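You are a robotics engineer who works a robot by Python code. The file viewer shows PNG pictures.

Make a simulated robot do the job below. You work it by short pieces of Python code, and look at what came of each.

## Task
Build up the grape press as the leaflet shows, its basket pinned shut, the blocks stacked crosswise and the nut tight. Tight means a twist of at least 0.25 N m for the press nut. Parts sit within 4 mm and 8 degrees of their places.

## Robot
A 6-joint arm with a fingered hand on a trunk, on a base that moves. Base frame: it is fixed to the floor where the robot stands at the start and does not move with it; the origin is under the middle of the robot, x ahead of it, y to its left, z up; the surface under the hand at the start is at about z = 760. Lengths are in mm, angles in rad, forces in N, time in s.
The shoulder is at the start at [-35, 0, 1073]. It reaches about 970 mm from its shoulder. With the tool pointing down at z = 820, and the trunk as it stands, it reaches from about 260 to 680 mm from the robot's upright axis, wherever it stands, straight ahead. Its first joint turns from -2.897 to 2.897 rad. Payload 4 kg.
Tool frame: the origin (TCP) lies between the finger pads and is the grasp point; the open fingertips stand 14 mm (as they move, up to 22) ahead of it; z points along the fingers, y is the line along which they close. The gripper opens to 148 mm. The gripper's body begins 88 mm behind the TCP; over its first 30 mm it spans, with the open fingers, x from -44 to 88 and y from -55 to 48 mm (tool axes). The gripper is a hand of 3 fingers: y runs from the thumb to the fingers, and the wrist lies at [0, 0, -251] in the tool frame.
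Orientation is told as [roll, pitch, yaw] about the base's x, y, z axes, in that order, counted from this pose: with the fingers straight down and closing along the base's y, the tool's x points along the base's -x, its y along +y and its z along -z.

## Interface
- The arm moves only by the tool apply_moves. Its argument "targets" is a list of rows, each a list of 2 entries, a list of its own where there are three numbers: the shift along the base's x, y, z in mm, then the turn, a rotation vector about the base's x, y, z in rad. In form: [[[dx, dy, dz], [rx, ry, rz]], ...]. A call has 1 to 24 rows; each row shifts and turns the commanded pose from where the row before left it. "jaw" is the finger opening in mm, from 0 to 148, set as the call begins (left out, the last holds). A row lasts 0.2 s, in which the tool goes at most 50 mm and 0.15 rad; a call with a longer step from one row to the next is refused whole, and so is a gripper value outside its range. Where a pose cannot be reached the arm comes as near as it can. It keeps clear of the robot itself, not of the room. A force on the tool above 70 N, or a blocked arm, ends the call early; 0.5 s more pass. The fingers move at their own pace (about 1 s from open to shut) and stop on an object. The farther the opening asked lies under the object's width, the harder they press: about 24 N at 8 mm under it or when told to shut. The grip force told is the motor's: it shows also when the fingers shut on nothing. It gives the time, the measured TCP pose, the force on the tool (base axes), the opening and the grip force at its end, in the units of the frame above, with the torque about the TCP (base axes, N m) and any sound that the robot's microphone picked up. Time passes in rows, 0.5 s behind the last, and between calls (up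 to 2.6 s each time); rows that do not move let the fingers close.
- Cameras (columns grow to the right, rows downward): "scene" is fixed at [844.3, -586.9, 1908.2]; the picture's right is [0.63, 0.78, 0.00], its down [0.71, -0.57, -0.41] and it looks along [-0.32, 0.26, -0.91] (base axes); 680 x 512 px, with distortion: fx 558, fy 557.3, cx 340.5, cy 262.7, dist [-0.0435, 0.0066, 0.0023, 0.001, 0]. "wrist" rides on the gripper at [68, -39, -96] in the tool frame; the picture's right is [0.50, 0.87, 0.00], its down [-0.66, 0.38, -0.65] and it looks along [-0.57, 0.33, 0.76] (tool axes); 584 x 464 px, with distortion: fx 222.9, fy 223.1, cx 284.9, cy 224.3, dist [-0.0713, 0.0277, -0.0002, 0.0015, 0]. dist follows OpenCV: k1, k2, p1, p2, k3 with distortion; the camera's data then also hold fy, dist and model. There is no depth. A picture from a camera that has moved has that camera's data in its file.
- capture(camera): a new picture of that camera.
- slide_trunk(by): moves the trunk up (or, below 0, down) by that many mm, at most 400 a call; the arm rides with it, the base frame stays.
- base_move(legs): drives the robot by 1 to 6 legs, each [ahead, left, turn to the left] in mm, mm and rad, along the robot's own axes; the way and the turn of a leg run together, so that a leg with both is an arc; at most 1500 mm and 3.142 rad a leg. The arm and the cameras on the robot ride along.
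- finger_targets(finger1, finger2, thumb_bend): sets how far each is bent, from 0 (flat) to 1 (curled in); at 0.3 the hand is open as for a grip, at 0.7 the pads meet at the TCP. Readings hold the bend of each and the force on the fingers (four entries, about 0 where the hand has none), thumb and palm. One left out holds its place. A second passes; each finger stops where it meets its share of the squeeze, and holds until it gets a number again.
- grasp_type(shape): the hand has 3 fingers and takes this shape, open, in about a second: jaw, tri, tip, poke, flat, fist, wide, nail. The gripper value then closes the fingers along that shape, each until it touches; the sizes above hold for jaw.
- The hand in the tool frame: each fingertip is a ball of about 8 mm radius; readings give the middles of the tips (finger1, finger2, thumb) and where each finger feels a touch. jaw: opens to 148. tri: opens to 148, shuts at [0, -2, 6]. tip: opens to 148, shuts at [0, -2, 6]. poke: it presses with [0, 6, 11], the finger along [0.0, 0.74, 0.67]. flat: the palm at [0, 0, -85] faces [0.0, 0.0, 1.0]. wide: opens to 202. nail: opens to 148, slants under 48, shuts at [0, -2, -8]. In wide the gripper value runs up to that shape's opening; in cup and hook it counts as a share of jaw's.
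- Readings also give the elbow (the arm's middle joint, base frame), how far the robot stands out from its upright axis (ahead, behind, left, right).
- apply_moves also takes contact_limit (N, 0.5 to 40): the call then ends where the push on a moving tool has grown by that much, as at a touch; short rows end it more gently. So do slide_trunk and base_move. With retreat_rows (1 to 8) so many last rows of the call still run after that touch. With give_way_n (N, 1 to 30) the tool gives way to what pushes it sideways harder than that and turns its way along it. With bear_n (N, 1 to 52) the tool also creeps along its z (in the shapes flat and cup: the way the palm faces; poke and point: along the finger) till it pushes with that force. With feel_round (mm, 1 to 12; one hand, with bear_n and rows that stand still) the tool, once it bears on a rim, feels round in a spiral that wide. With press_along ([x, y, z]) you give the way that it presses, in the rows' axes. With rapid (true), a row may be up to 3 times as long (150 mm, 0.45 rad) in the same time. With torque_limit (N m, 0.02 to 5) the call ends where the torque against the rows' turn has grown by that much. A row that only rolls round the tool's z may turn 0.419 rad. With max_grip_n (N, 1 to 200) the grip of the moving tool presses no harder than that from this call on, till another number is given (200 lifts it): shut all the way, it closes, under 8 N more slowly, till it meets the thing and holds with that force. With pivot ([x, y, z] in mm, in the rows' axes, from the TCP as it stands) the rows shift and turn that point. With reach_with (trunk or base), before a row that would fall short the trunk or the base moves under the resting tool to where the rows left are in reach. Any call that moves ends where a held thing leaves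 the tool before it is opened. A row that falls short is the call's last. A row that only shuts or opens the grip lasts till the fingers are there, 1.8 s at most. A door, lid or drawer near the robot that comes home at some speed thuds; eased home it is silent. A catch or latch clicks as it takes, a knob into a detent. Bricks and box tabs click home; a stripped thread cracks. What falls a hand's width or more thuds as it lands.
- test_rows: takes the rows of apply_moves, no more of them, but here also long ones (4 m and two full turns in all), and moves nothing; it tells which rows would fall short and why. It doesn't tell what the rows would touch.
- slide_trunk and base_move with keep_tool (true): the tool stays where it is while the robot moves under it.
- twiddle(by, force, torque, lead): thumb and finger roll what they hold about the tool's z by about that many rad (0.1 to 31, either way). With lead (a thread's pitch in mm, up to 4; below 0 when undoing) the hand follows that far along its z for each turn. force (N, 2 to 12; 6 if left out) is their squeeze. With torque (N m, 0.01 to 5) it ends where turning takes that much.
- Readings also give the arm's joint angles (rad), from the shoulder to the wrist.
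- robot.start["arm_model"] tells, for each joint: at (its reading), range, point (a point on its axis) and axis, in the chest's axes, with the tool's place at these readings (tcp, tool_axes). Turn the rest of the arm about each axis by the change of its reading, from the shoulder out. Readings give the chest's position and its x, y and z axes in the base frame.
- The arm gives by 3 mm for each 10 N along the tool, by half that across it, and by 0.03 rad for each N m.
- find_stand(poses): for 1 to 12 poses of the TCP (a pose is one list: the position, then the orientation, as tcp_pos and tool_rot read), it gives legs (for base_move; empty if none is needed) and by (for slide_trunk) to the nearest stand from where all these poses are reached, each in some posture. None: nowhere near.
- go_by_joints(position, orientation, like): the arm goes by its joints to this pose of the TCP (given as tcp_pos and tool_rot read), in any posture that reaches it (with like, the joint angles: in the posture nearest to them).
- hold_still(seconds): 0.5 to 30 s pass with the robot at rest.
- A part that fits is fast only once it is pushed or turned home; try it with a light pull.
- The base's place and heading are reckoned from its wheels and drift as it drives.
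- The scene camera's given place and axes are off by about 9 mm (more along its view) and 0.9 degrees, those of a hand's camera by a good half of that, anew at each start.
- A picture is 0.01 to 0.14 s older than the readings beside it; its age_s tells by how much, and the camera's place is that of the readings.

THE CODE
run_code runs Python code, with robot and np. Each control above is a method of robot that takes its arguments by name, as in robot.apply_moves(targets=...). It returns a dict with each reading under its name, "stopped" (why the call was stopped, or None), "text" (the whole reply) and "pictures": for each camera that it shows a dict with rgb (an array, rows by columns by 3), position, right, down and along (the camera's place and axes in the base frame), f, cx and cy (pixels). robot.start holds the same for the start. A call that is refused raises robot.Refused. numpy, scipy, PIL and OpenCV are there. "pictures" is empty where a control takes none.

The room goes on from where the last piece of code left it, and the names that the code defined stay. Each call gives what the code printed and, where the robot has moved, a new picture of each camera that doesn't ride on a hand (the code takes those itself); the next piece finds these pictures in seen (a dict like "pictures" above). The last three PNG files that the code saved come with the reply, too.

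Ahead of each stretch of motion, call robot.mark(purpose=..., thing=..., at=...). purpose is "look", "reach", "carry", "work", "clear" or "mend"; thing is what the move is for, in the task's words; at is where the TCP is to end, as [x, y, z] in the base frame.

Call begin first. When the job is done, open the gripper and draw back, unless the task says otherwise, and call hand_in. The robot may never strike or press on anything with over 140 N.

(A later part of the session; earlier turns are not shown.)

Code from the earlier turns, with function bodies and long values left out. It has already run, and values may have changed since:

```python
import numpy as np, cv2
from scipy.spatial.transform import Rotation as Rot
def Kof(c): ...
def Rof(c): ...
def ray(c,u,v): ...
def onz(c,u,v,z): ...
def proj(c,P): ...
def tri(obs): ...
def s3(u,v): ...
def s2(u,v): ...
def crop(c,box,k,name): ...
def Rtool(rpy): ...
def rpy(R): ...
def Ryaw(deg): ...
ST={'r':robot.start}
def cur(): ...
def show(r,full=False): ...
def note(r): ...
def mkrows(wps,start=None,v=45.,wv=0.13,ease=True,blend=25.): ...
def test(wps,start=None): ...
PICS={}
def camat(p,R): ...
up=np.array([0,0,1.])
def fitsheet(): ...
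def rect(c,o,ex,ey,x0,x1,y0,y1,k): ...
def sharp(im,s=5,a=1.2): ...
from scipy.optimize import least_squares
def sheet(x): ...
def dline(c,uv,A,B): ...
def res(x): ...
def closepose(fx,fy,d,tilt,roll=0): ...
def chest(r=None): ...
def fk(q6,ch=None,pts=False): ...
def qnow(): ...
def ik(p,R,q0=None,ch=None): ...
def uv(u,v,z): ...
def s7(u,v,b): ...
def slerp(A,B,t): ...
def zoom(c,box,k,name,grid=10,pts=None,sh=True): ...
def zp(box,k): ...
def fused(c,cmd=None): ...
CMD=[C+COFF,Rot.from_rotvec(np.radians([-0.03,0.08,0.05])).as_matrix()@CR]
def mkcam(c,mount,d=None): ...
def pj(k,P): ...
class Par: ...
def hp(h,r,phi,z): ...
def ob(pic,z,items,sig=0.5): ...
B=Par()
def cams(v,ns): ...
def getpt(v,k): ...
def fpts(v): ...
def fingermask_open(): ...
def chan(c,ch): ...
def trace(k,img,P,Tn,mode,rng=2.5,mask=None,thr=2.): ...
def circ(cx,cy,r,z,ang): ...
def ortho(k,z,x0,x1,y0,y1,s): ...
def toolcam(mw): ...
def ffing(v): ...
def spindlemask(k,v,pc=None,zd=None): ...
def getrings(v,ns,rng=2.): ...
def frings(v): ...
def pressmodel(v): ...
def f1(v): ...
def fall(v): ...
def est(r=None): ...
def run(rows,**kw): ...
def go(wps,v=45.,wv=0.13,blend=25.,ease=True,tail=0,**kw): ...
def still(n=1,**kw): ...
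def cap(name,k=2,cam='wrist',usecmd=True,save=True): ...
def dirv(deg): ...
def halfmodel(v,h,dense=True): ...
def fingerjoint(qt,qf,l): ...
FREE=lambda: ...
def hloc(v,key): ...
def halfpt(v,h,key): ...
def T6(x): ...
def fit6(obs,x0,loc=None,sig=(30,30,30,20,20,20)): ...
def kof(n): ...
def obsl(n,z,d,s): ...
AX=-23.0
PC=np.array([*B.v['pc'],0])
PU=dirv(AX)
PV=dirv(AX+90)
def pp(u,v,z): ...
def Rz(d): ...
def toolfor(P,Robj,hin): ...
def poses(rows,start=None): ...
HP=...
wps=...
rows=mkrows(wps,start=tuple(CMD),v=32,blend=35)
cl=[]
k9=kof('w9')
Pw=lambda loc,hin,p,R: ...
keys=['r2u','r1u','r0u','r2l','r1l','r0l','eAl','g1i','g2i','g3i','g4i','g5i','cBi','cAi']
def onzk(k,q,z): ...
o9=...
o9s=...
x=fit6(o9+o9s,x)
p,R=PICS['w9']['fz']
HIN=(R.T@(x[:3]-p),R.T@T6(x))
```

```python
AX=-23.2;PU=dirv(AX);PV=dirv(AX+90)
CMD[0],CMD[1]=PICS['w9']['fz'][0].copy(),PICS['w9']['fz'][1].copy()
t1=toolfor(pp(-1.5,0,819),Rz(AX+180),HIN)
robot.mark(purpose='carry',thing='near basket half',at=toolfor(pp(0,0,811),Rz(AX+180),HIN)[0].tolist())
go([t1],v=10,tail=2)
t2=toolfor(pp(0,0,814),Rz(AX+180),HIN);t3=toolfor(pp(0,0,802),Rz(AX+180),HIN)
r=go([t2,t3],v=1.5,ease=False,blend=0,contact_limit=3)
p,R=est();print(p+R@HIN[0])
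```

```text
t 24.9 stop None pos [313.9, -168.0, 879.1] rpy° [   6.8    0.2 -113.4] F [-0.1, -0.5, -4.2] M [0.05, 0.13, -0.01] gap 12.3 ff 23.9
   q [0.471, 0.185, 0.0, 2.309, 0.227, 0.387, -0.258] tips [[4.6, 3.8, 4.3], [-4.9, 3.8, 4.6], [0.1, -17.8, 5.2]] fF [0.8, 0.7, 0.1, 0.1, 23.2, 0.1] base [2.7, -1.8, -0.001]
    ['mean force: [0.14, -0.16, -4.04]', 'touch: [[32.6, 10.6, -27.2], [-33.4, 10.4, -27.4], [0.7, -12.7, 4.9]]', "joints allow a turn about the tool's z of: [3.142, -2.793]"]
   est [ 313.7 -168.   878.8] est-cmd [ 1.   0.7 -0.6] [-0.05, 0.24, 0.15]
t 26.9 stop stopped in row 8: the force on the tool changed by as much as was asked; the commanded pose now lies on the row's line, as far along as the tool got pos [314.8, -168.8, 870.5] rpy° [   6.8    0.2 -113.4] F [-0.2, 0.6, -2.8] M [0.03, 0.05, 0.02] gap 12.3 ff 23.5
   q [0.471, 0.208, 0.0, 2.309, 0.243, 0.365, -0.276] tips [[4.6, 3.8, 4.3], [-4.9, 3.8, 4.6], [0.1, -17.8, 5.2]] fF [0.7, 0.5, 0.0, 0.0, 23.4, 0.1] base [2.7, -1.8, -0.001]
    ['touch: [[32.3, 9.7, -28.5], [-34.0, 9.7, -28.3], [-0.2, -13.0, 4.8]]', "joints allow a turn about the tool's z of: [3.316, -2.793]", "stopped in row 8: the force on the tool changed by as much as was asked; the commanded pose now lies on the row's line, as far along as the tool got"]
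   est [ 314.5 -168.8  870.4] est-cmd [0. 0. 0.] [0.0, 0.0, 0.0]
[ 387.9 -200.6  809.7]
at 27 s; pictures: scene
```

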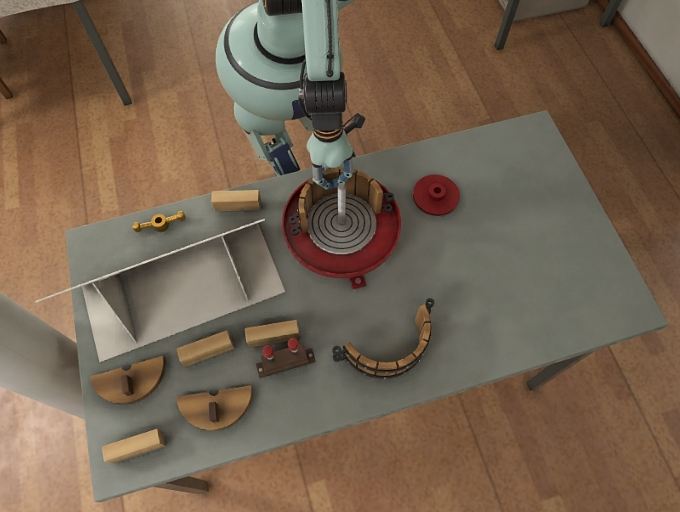

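```python
cap('w10',save=False);cap('s10',3,'scene',save=False)
k=kof('w10');p,R=PICS['w10']['fz']
zoom('w10',(230,50,584,380),4,'a.png',pts=pj(k,Pw([hloc(B.v,q) for q in keys],HIN,p,R)))
vv=dict(B.v,zt=np.array([810.]))
zoom('s10',(275,160,410,295),9,'b.png',pts=pj(kof('s10'),halfmodel(vv,np.array([*PC[:2],AX+180]))))
```

```text
w10 fused [ 314.6 -168.6  870.5] [6.82, 0.23, -113.37] -cmd [0.1 0.3 0.1]
at 27 s; pictures: a.png, b.png
```

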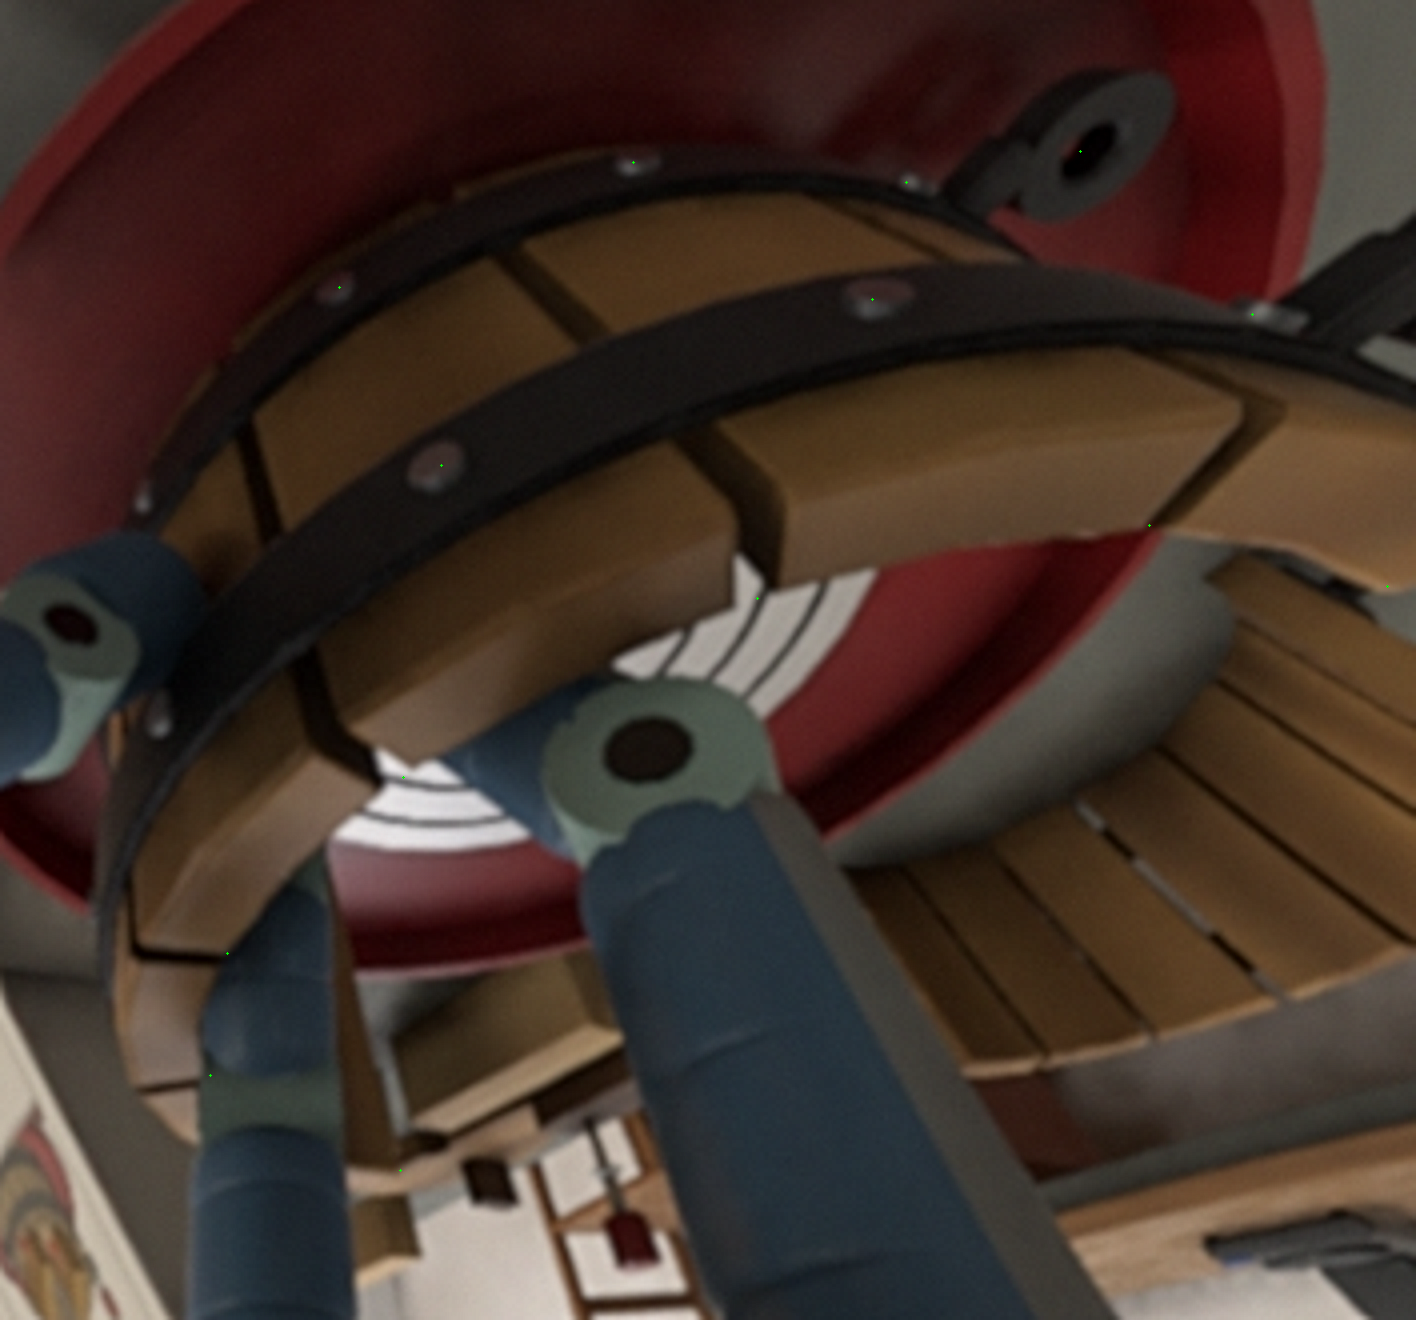

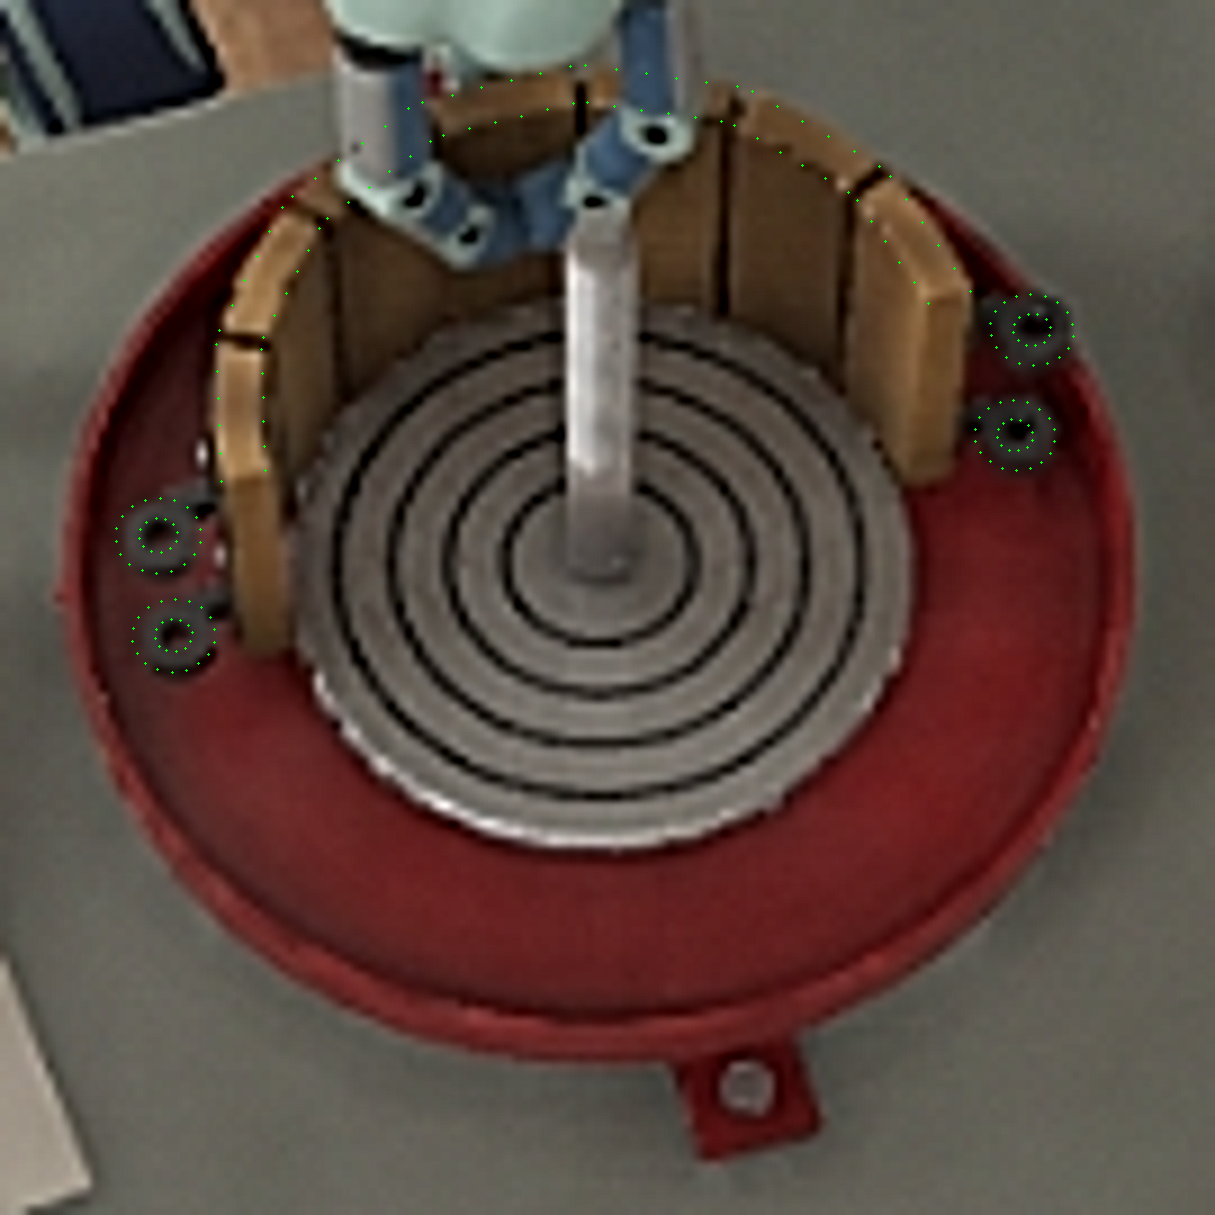

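```python
run([[[0,0,-0.8],[0,0,0]]])
robot.mark(purpose='clear',thing='near basket half',at=[322,-171,935])
p0,Ra=CMD[0].copy(),CMD[1].copy()
z3=[0,0,0]
rows=[[z3,z3],[(PU*2).tolist(),z3],[(PU*3).tolist(),z3]]
rows+=mkrows([(p0+PU*6+up*30,slerp(Ra,Ryaw(-113.4),.7)),(p0+PU*2+up*70,Ryaw(-113.4))],start=(p0+PU*5,Ra),v=20,blend=10)
run(rows,jaw=46)
cap('w11');cap('s11',3,'scene',save=False)
zoom('s11',(275,160,410,295),8,'b.png',pts=pj(kof('s11'),halfmodel(vv,np.array([*PC[:2],AX+180]))))
k=kof('s0');d=ray(k,*s3(838,170));t=-k['position'][1]/d[1];print('belly',k['position']+d*t,t*63/558*(d@k['along']))
```

```text
t 27.3 stop None pos [314.4, -167.5, 870.9] rpy° [   6.8    0.2 -113.4] F [0.1, -0.8, -2.9] M [0.06, 0.08, -0.01] gap 12.3 ff 23.7
   q [0.468, 0.206, 0.0, 2.311, 0.241, 0.363, -0.271] tips [[4.6, 3.8, 4.3], [-4.9, 3.8, 4.6], [0.1, -17.8, 5.2]] fF [1.0, 0.2, 0.1, 0.1, 23.3, 0.1] base [2.7, -1.8, -0.001]
    ['touch: [[32.2, 10.0, -28.2], -, [0.1, -13.2, 5.0]]', "joints allow a turn about the tool's z of: [3.316, -2.793]"]
   est [ 314.4 -167.7  870.7] est-cmd [-0.1  1.1  1.1] [-0.02, -0.04, -0.01]
t 30.0 stop None pos [315.5, -168.8, 941.1] rpy° [   0.2    0.  -114. ] F [1.0, -0.5, -0.6] M [-0.02, -0.01, 0.03] gap 45.8 ff 0.0
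   q [0.48, 0.103, 0.0, 2.166, 0.119, 0.723, -0.147] tips [[26.9, 15.5, 6.0], [-27.5, 16.5, 6.2], [-0.1, -31.5, 5.8]] fF [0.1, 0.0, 0.1, 0.0, 0.0, 0.0] base [2.7, -1.8, -0.001]
    ["joints allow a turn about the tool's z of: [3.142, -2.793]"]
   est [ 315.  -169.   940.6] est-cmd [-1.3  0.6  1. ] [-0.05, -0.15, -0.51]
w11 fused [ 314.7 -168.8  940.6] [0.17, 0.02, -113.88] -cmd [-1.7  0.8  1. ]
belly [-115.1    0.   795.4] 166.82710012473376
at 30 s; pictures: scene, w11.png, b.png
```

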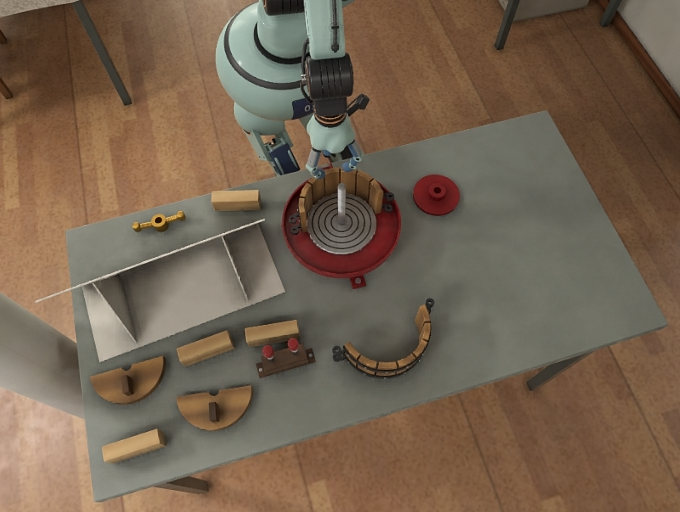

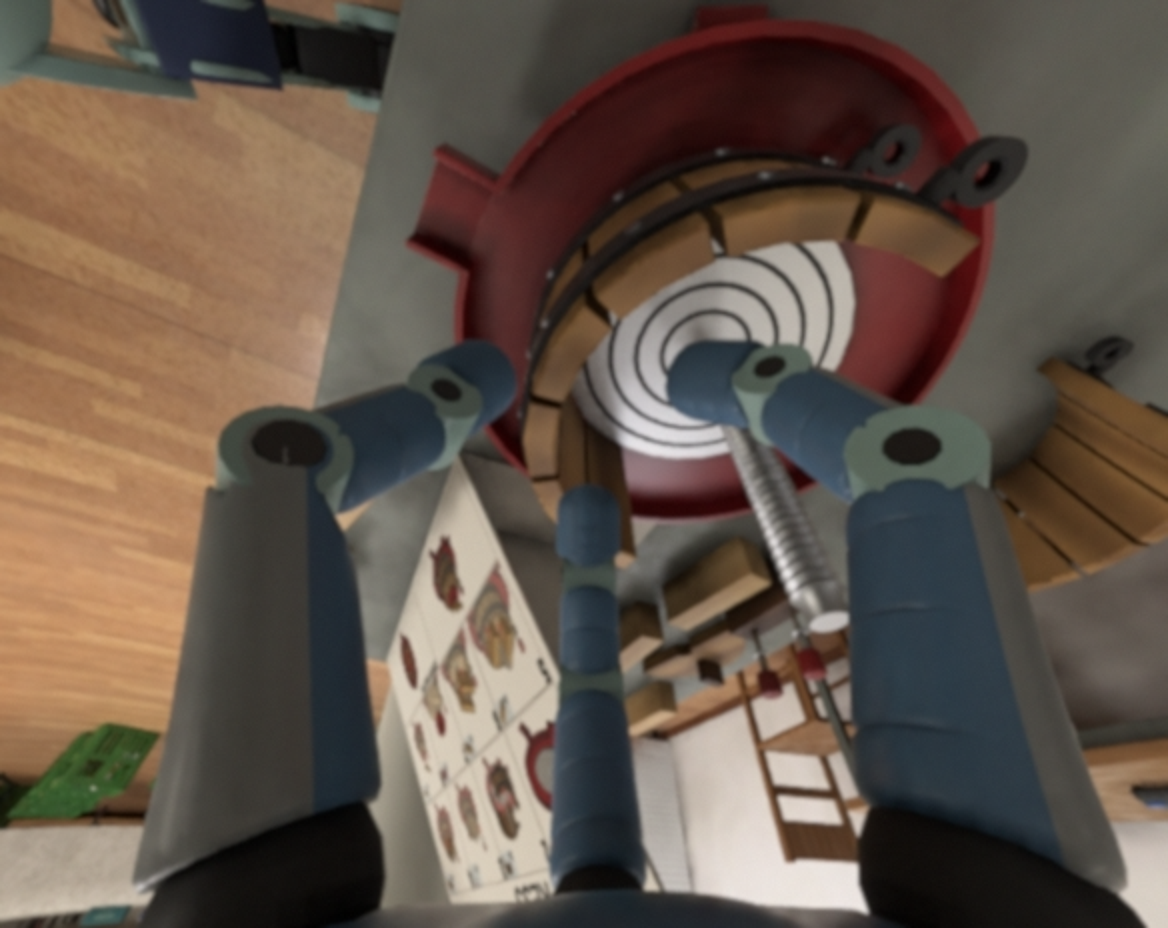

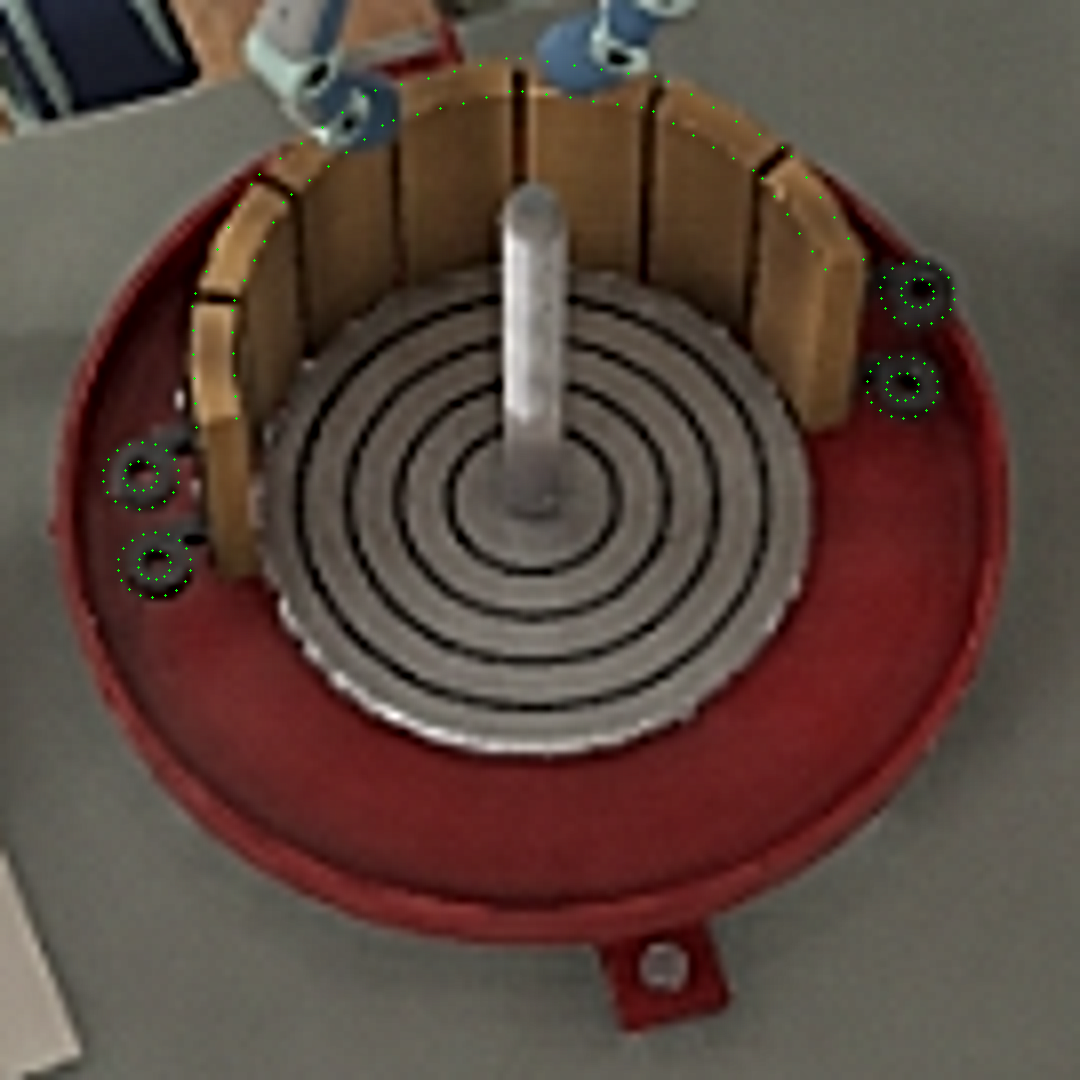

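```python
ks=kof('s0')
def puv(P): P=np.atleast_2d(P);return np.squeeze(np.c_[(P-PC)@PU,(P-PC)@PV,P[:,2]])
print('edge',puv(onzk(ks,s3(198,692),761.5)),puv(onzk(ks,s3(1640,332),761.5)),puv(onzk(ks,s3(830,526),761.5)),puv(onzk(ks,s3(287,1498),761.5)))
print('leaf top',puv(onzk(ks,s3(108,905),1025)),puv(onzk(ks,s3(793,660),1025)))
zoom('s0',(85,345,265,470),9,'a.png');zoom('s0',(170,310,325,385),10,'b.png');zoom('s0',(125,180,270,240),10,'c.png')
sil=[s3(*q) for q in((648,180),(660,110),(700,52),(672,262),(720,313),(800,350),(860,357),(940,337),(1000,280),(1027,190),(1012,110))]
def f(x):
    c=np.array([x[0],0,x[1]])-ks['position'];D=np.linalg.norm(c)
    return [D*np.sin(np.arccos(ray(ks,*q)@c/D))-x[2] for q in sil]
s=least_squares(f,[-115,800,160]);print(s.x,s.fun)
```

```text
edge [-190.8 -618.9  761.5] [-198.7  620.3  761.5] [-198.6 -106.3  761.5] [ 417.2 -615.9  761.5]
leaf top [ 108.6 -579.5 1025. ] [  65.  -166.5 1025. ]
[-110.5  792.3  163.6] [ 5.8  1.2 -7.3  5.8 -0.5 -6.3 -4.7  1.5  4.1  2.3 -2. ]
at 30 s; pictures: a.png, b.png, c.png
```

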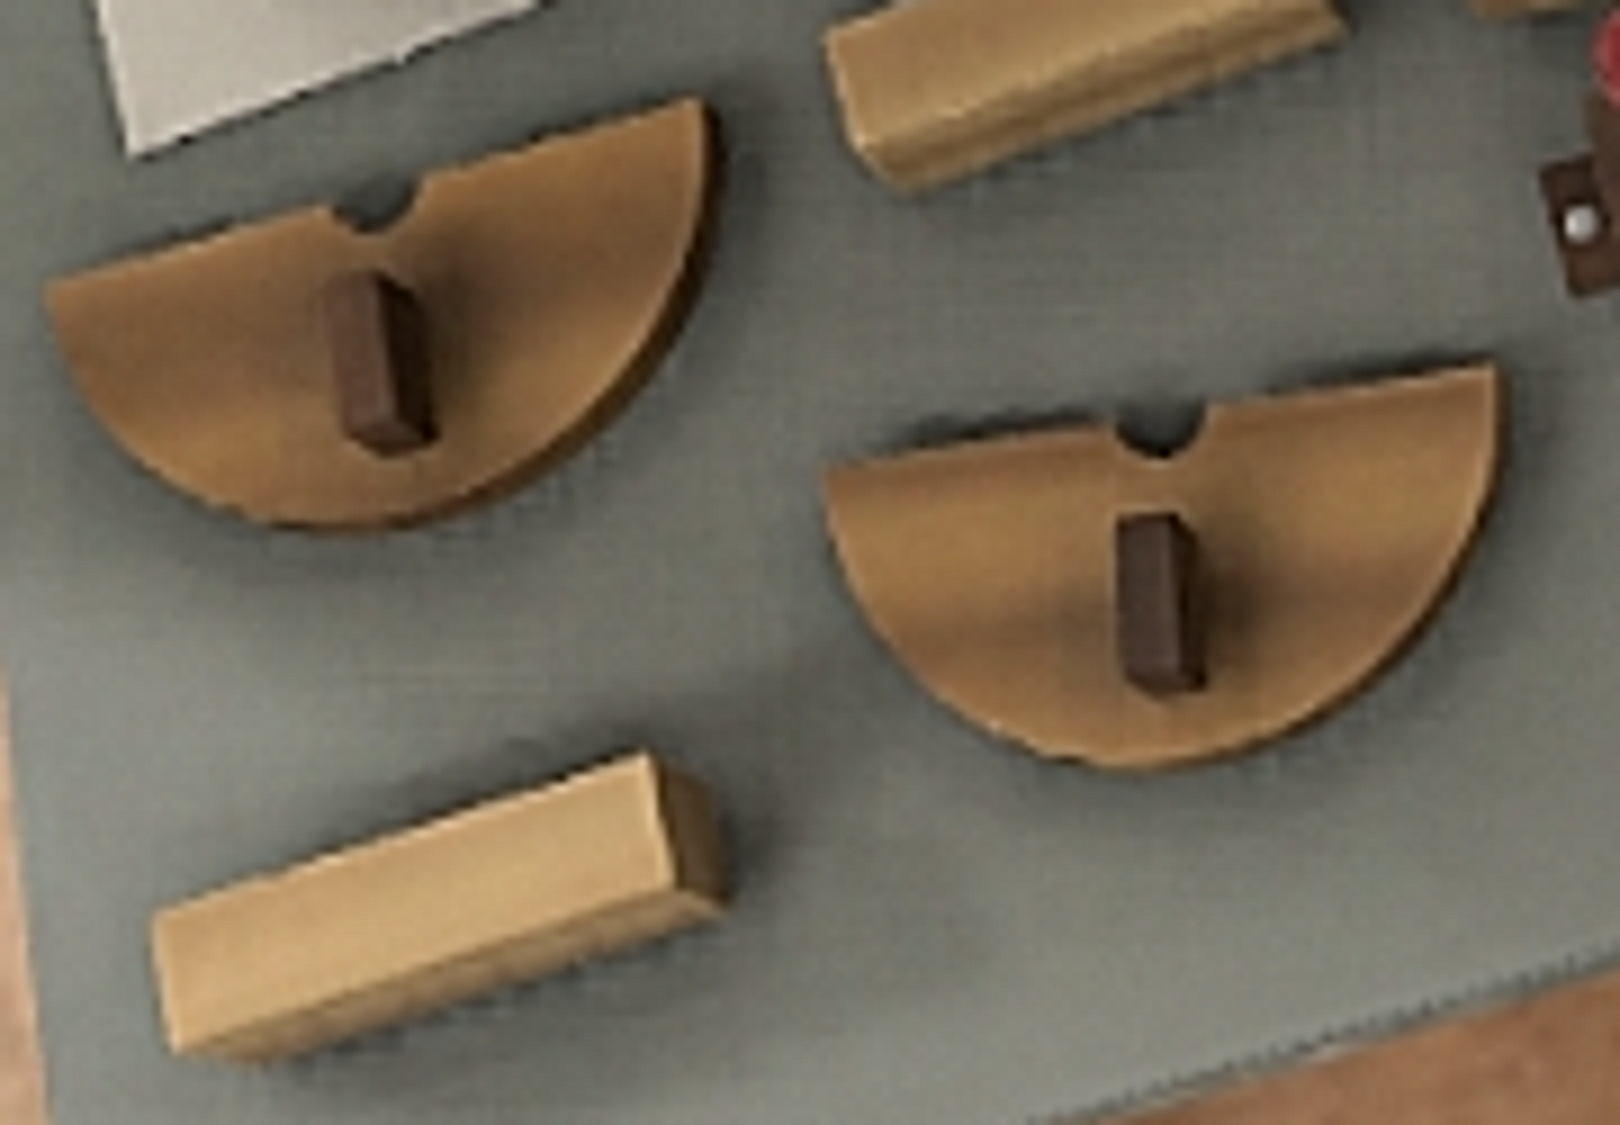

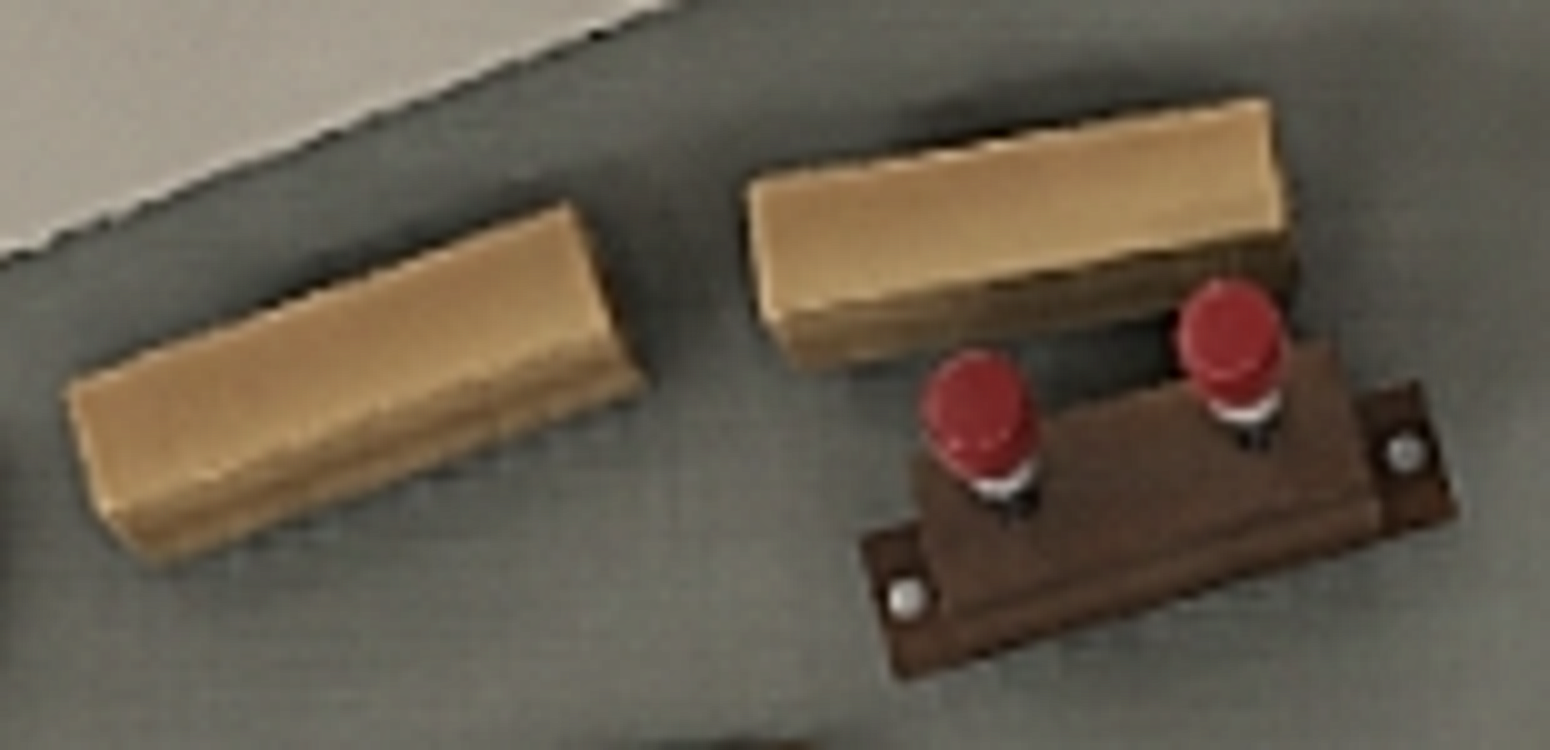

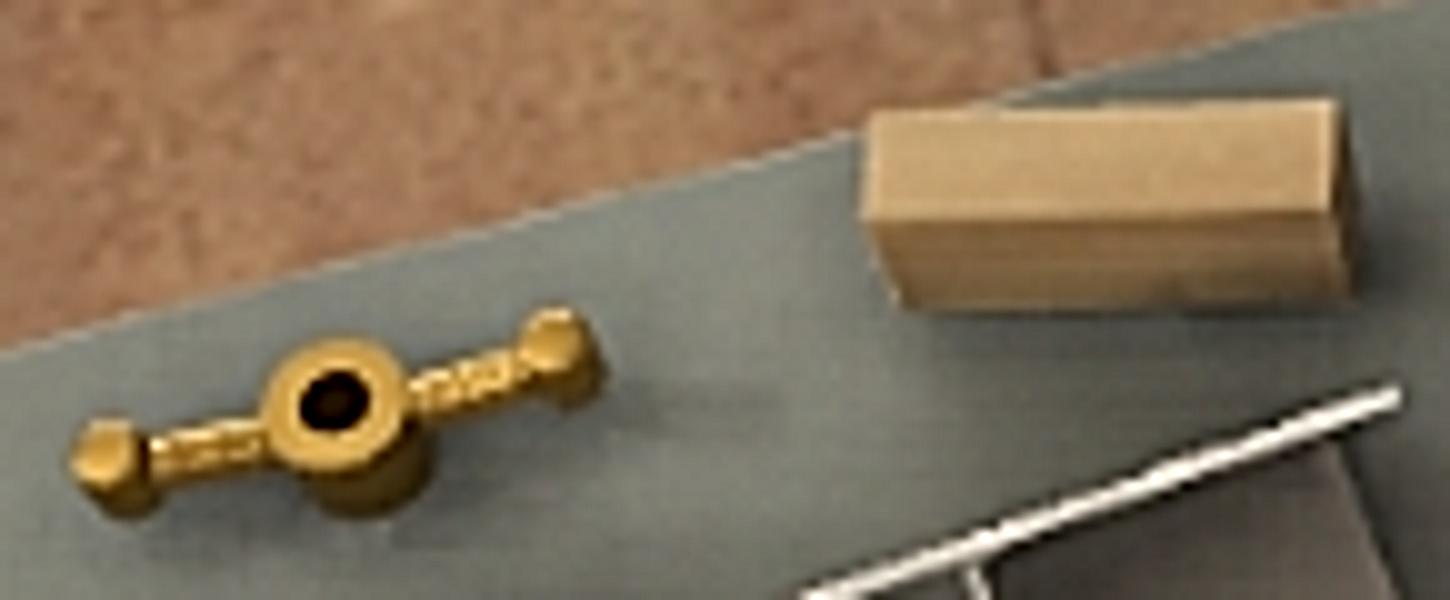

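```python
Q=Par();ZT=761.5
Q.add('blk',[107,28,44])
for n,x in dict(A=[170,-345,52],B=[425,-600,72],C=[485,-475,62],D=[500,-815,70]).items(): Q.add(n,x)
Q.add('P1',[355,-750,-20]);Q.add('P2',[512,-640,-30]);Q.add('pl',[77,12,18,60,14,36],[5,4,8,8,5,10])
def bloc(v,key): # key like '+ft' : end, near/far, top/bottom
    L,W,H=v['blk'];return np.array([L/2*(1 if key[0]=='+' else -1),W/2*(1 if key[1]=='n' else -1),H if key[2]=='t' else 0])
def ploc(v,key):
    R,t,r0,r1,w_,h=v['pl']
    if key[0]=='c': return np.array([0.5,R*(1 if key[1]=='+' else -1),t if key[2]=='t' else 0])
    return np.array([r0 if key[1]=='n' else r1,w_/2*(1 if key[0]=='+' else -1),h if key[2]=='t' else t])
def qpt(v,n,key):
    x=v[n];return np.array([x[0],x[1],ZT])+Rz(x[2])@(ploc if n[0]=='P' else bloc)(v,key)
QO=[]
def qo(pic,z,n,d,s=.4):
    k=kof(pic)
    for key,q in d.items(): QO.append((k,n,key,np.array(z(*q)),s))
za,zb,zc=zp((85,345),9),zp((170,310),10),zp((125,180),10)
qo('s0',za,'D',{'-nt':(152,913),'+nt':(648,752),'+ft':(676,888),'-ft':(176,1052),'+fb':(730,908),'-fb':(245,1064)})
qo('s0',zb,'B',{'-nt':(64,388),'+nt':(572,202),'-ft':(103,520),'+fb':(648,385),'-fb':(150,567)})
qo('s0',zb,'C',{'-nt':(750,184),'+nt':(1268,98),'+ft':(1284,230),'-ft':(768,318),'-fb':(800,372)})
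qo('s0',zc,'A',{'-nt':(870,112),'+nt':(1337,99),'+ft':(1331,207),'-ft':(862,220),'-fb':(898,308),'+fb':(1352,298)})
qo('w3',s2,'A',{'-nt':(88,102),'+nt':(276,118),'+ft':(290,175),'-ft':(120,164),'+nb':(304,113),'+fb':(319,163)},.8)
qo('w3',zp((140,140),5),'C',{'-nt':(230,545),'+nt':(475,527),'+ft':(487,580),'-ft':(250,587),'+nb':(483,463)},.6)
qo('s0',za,'P1',{'c-t':(46,287),'c+t':(700,99),'c+b':(722,112),'-nt':(328,283),'+nt':(378,268),'+ft':(397,420),'-ft':(347,433),'+fb':(440,440),'+nb':(415,288)})
qo('s0',za,'P2',{'c-t':(822,472),'c+t':(1497,366),'-nt':(1117,517),'+nt':(1173,511),'+ft':(1178,672),'-ft':(1123,680),'+fb':(1205,687)})
fq=lambda v:[(pj(k,qpt(v,n,key))[0]-q)/s for k,n,key,q,s in QO]
Q.solve(fq);Q.show()
for o__,r in zip(QO,fq(Q.v)):
    if np.abs(r).max()>2: print(o__[1:3],r*o__[4])
for n in('A','B','C','D'): print(n,puv(np.r_[Q.v[n][:2],0]))
for n in('P1','P2'): print(n,puv(np.r_[Q.v[n][:2],0]+dirv(Q.v[n][2])*40))
print('nut',puv(onzk(ks,zc(334,402),795)))
```

```text
blk [108.24, 29.18, 42.26] ± [0.33, 0.33, 0.51]
A [171.15, -342.47, 51.96] ± [0.29, 0.31, 0.28]
B [423.98, -598.36, 71.95] ± [0.43, 0.37, 0.41]
C [487.11, -471.24, 60.26] ± [0.36, 0.35, 0.37]
D [497.68, -817.14, 68.76] ± [0.36, 0.31, 0.33]
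P1 [346.79, -747.8, -22.7] ± [0.94, 0.46, 0.37]
P2 [505.37, -636.54, -30.7] ± [0.76, 0.42, 0.37]
pl [76.64, 13.62, 26.61, 61.8, 11.8, 39.03] ± [0.44, 2.31, 0.61, 0.55, 0.52, 2.59]
('C', '+ft') [-0.2 -1.4]
A [-143.3 -215.     0. ]
B [ 189.9 -350.6    0. ]
C [ 197.8 -208.9    0. ]
D [ 343.8 -522.7    0. ]
P1 [ 217.8 -518.     0. ]
P2 [ 319.4 -358.9    0. ]
nut [-135.2 -397.6  795. ]
at 30 s; pictures: none, as the robot has not moved
```

```python
print('leg foot',onzk(ks,s3(385,315),0),'pillar',onzk(ks,s3(245,1255),0),onzk(ks,s3(228,1030),0))
sh=pp(-319,-225,0);dB=sh-np.array([-34,0,0]);print(dB)
h=B.v['h1'];g1=hp(h,80,0,821);Rg1=Ryaw(h[2]+89.5);print(g1,h[2]+89.5)
ch2=(chest()[0]+dB,chest()[1])
qs=np.array([0,1.0,.8,0,1.2,-2.9])
for nm,p,R in [('grip',g1,Rg1),('hover',g1+up*70,Rg1),('hover2',g1+up*130-dirv(0)*30,Ryaw(70)),('lift',g1+up*45,Rg1),('place',*toolfor(pp(0,0,810),Rz(AX),HIN)),('pre',*toolfor(pp(30,0,840),Rz(AX),HIN))]:
    q,e=ik(p,R,qs,ch2);print(nm,q.round(2).tolist(),round(e,1))
hov=g1+up*130-dirv(0)*35-dB
wps=[([320,-130,1010],Ryaw(-90)),([470,-50,1015],Ryaw(-10)),(hov+up*30,Ryaw(66))]
print(hov);test(wps)
```

```text
leg foot [-996.9 -257.9    0. ] pillar [   66.7 -1067.8     0. ] [-178.6 -954.7    0. ]
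[  39.7 -282.4    0. ]
[ 710.8 -310.5  821. ] 77.16825293906662
grip [0.04, 1.08, 0.67, 0.01, 1.22, -2.96] 0.0
hover [0.04, 1.0, 0.63, 0.01, 1.34, -2.96] 0.0
hover2 [0.04, 0.8, 0.85, 0.01, 1.32, -2.84] 0.0
lift [0.04, 1.03, 0.65, 0.01, 1.29, -2.96] 0.0
place [-0.08, 0.41, 1.88, 0.05, 0.79, -2.69] 0.0
pre [-0.05, 0.41, 1.76, 0.05, 0.91, -2.71] 0.0
[636.1 -28.1 951. ]
every row is in reach
fingertips at the last pose, as now bent (base frame): [[612.0, -47.0, 974.0], [634.0, 3.0, 974.0], [666.0, -41.0, 974.0]]
at 30 s; pictures: scene
```

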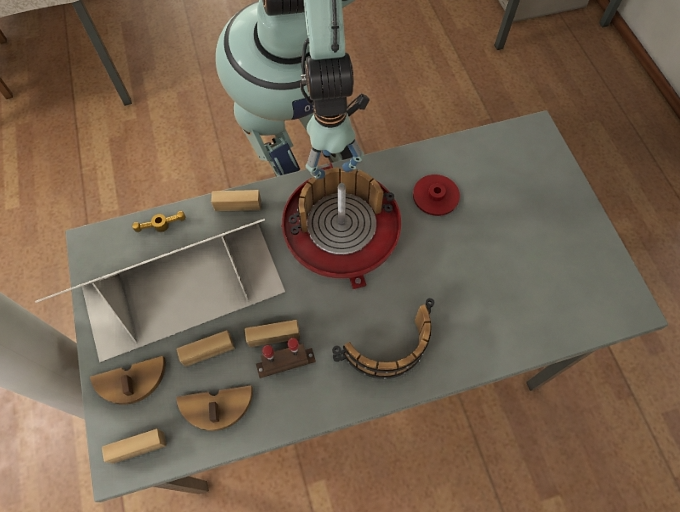

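```python
CMD[0],CMD[1]=PICS['w11']['fz'][0].copy(),PICS['w11']['fz'][1].copy()
robot.mark(purpose='reach',thing='far basket half',at=g1.round().tolist())
wps=[([318,-135,1000],Ryaw(-90)),([470,-55,1010],Ryaw(-10)),(hov+up*10,Ryaw(66))]
go(wps,wv=0.145,blend=50,jaw=52)
r=robot.base_move(legs=[[40,-282,0]]);ST['r']=r;show(r);print(r['chest position'],r['chest axes'])
CMD[0],CMD[1]=est()
cap('w12');cap('s12',2,'scene',save=False)
```

```text
t 35.1 stop None pos [635.9, -28.2, 959.9] rpy° [ 0.1  0.1 66.2] F [0.1, 0.6, -0.6] M [0.0, -0.01, -0.02] gap 51.3 ff 0.1
   q [0.045, 0.789, 0.0, 0.855, 0.007, 1.33, -2.772] tips [[29.8, 17.0, 6.3], [-28.4, 17.0, 6.0], [0.4, -33.7, 5.4]] fF [0.1, 0.2, 0.0, 0.0, 0.1, 0.0] base [2.7, -1.8, -0.001]
    ["joints allow a turn about the tool's z of: [5.76, -0.175]"]
   est [636.2 -28.6 959.9] est-cmd [ 0.1 -0.5 -1.1] [-0.02, 0.11, 0.21]
t 38.2 stop None pos [677.0, -300.4, 960.6] rpy° [ 0.1 -0.1 66.7] F [0.5, 0.5, 0.6] M [0.03, 0.02, -0.02] gap 51.3 ff 0.1
   q [0.045, 0.787, 0.0, 0.857, 0.009, 1.328, -2.77] tips [[29.8, 17.0, 6.3], [-28.4, 17.0, 6.0], [0.4, -33.7, 5.4]] fF [0.1, 0.0, 0.1, 0.0, 0.1, 0.0] base [42.5, -281.5, 0.009]
[-24.7, -279.5, 1078.0] [[0.9856, 0.0112, -0.1687], [-0.0115, 0.9999, -0.0007], [0.1686, 0.0026, 0.9857]]
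w12 fused [ 676.8 -300.   960.6] [0.02, 0.04, 66.71] -cmd [ 0.8  0.2 -0.3]
at 38 s; pictures: scene, w12.png
```

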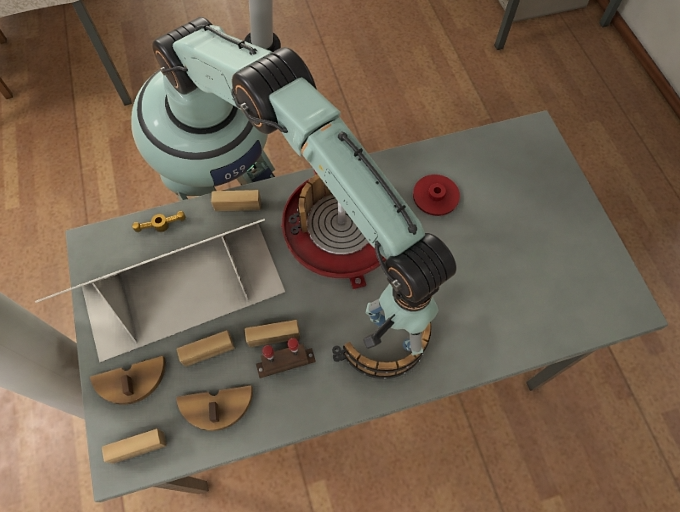

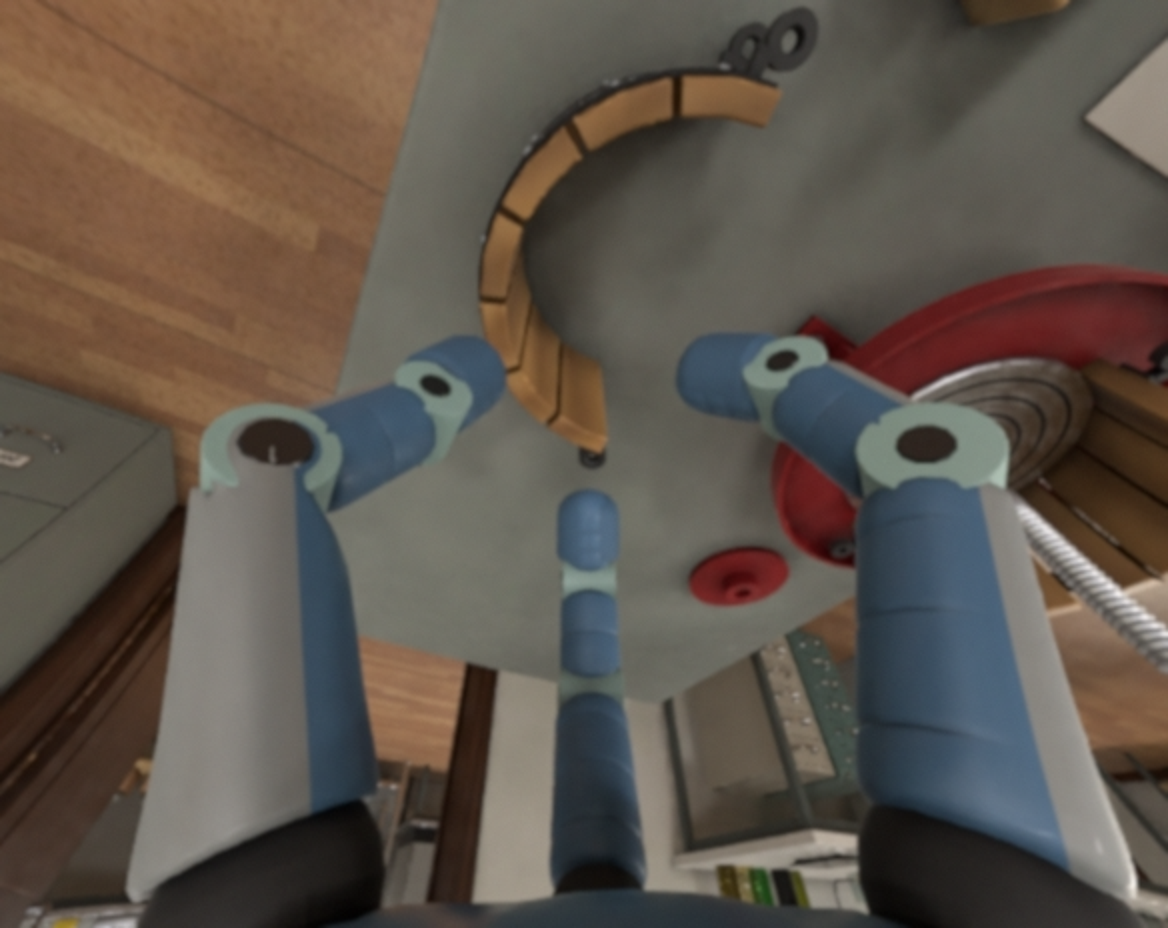

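```python
DC=np.array([500,-280,850.])
def drift(d): return Rot.from_euler('xyz',d[3:],degrees=True).as_matrix()
def toW(d,p,R=None):
    M=drift(d);q=DC+M@(np.array(p)-DC)+d[:3];return q if R is None else (q,M@R)
def toR(d,p,R=None):
    M=drift(d);q=DC+M.T@(np.array(p)-DC-d[:3]);return q if R is None else (q,M.T@R)
def camv(v,n):
    c=PICS[n]
    if n[0]=='s': return mkcam(c,v['ms'])
    k=mkcam(c,v['mw'],v.get('d'+n))
    if c.get('stand'):
        pos,M=toW(v[c['stand']],k['position'],k['M']);k.update(position=pos,M=M,right=M[:,0],down=M[:,1],along=M[:,2])
    return k
def cams(v,ns): return {n:camv(v,n) for n in ns}
def kof(n): return camv(B.v,n)
B.add('st2',np.zeros(6),[15,15,.7,.1,.1,2]);PICS['w12']['stand']='st2'
B.add('N',[*PC[:2],AX+180]);B.add('zf',810,2)
def halfpt(v,h,key):
    x=v[h];return np.array([x[0],x[1],v['zf' if h[0] in 'NF' else 'zt'][0]])+Rz(x[2])@hloc(v,key)
k=kof('w12')
pts=np.vstack([halfmodel(B.v,'h1'),pressmodel(B.v)[:360],[B.v[n] for n in('redhole','stFR','T1')]])
zoom('w12',(220,0,420,250),6,'a.png',pts=pj(k,pts));zoom('w12',(320,30,584,370),4,'b.png',pts=pj(k,pts))
zoom('w11',(250,50,530,330),5,'c.png',pts=pj(kof('w11'),np.vstack([[halfpt(B.v,'N',q) for q in keys+['eAu','cAo','r3u']],B.v['sp']])))
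```

```text
at 38 s; pictures: a.png, b.png, c.png
```

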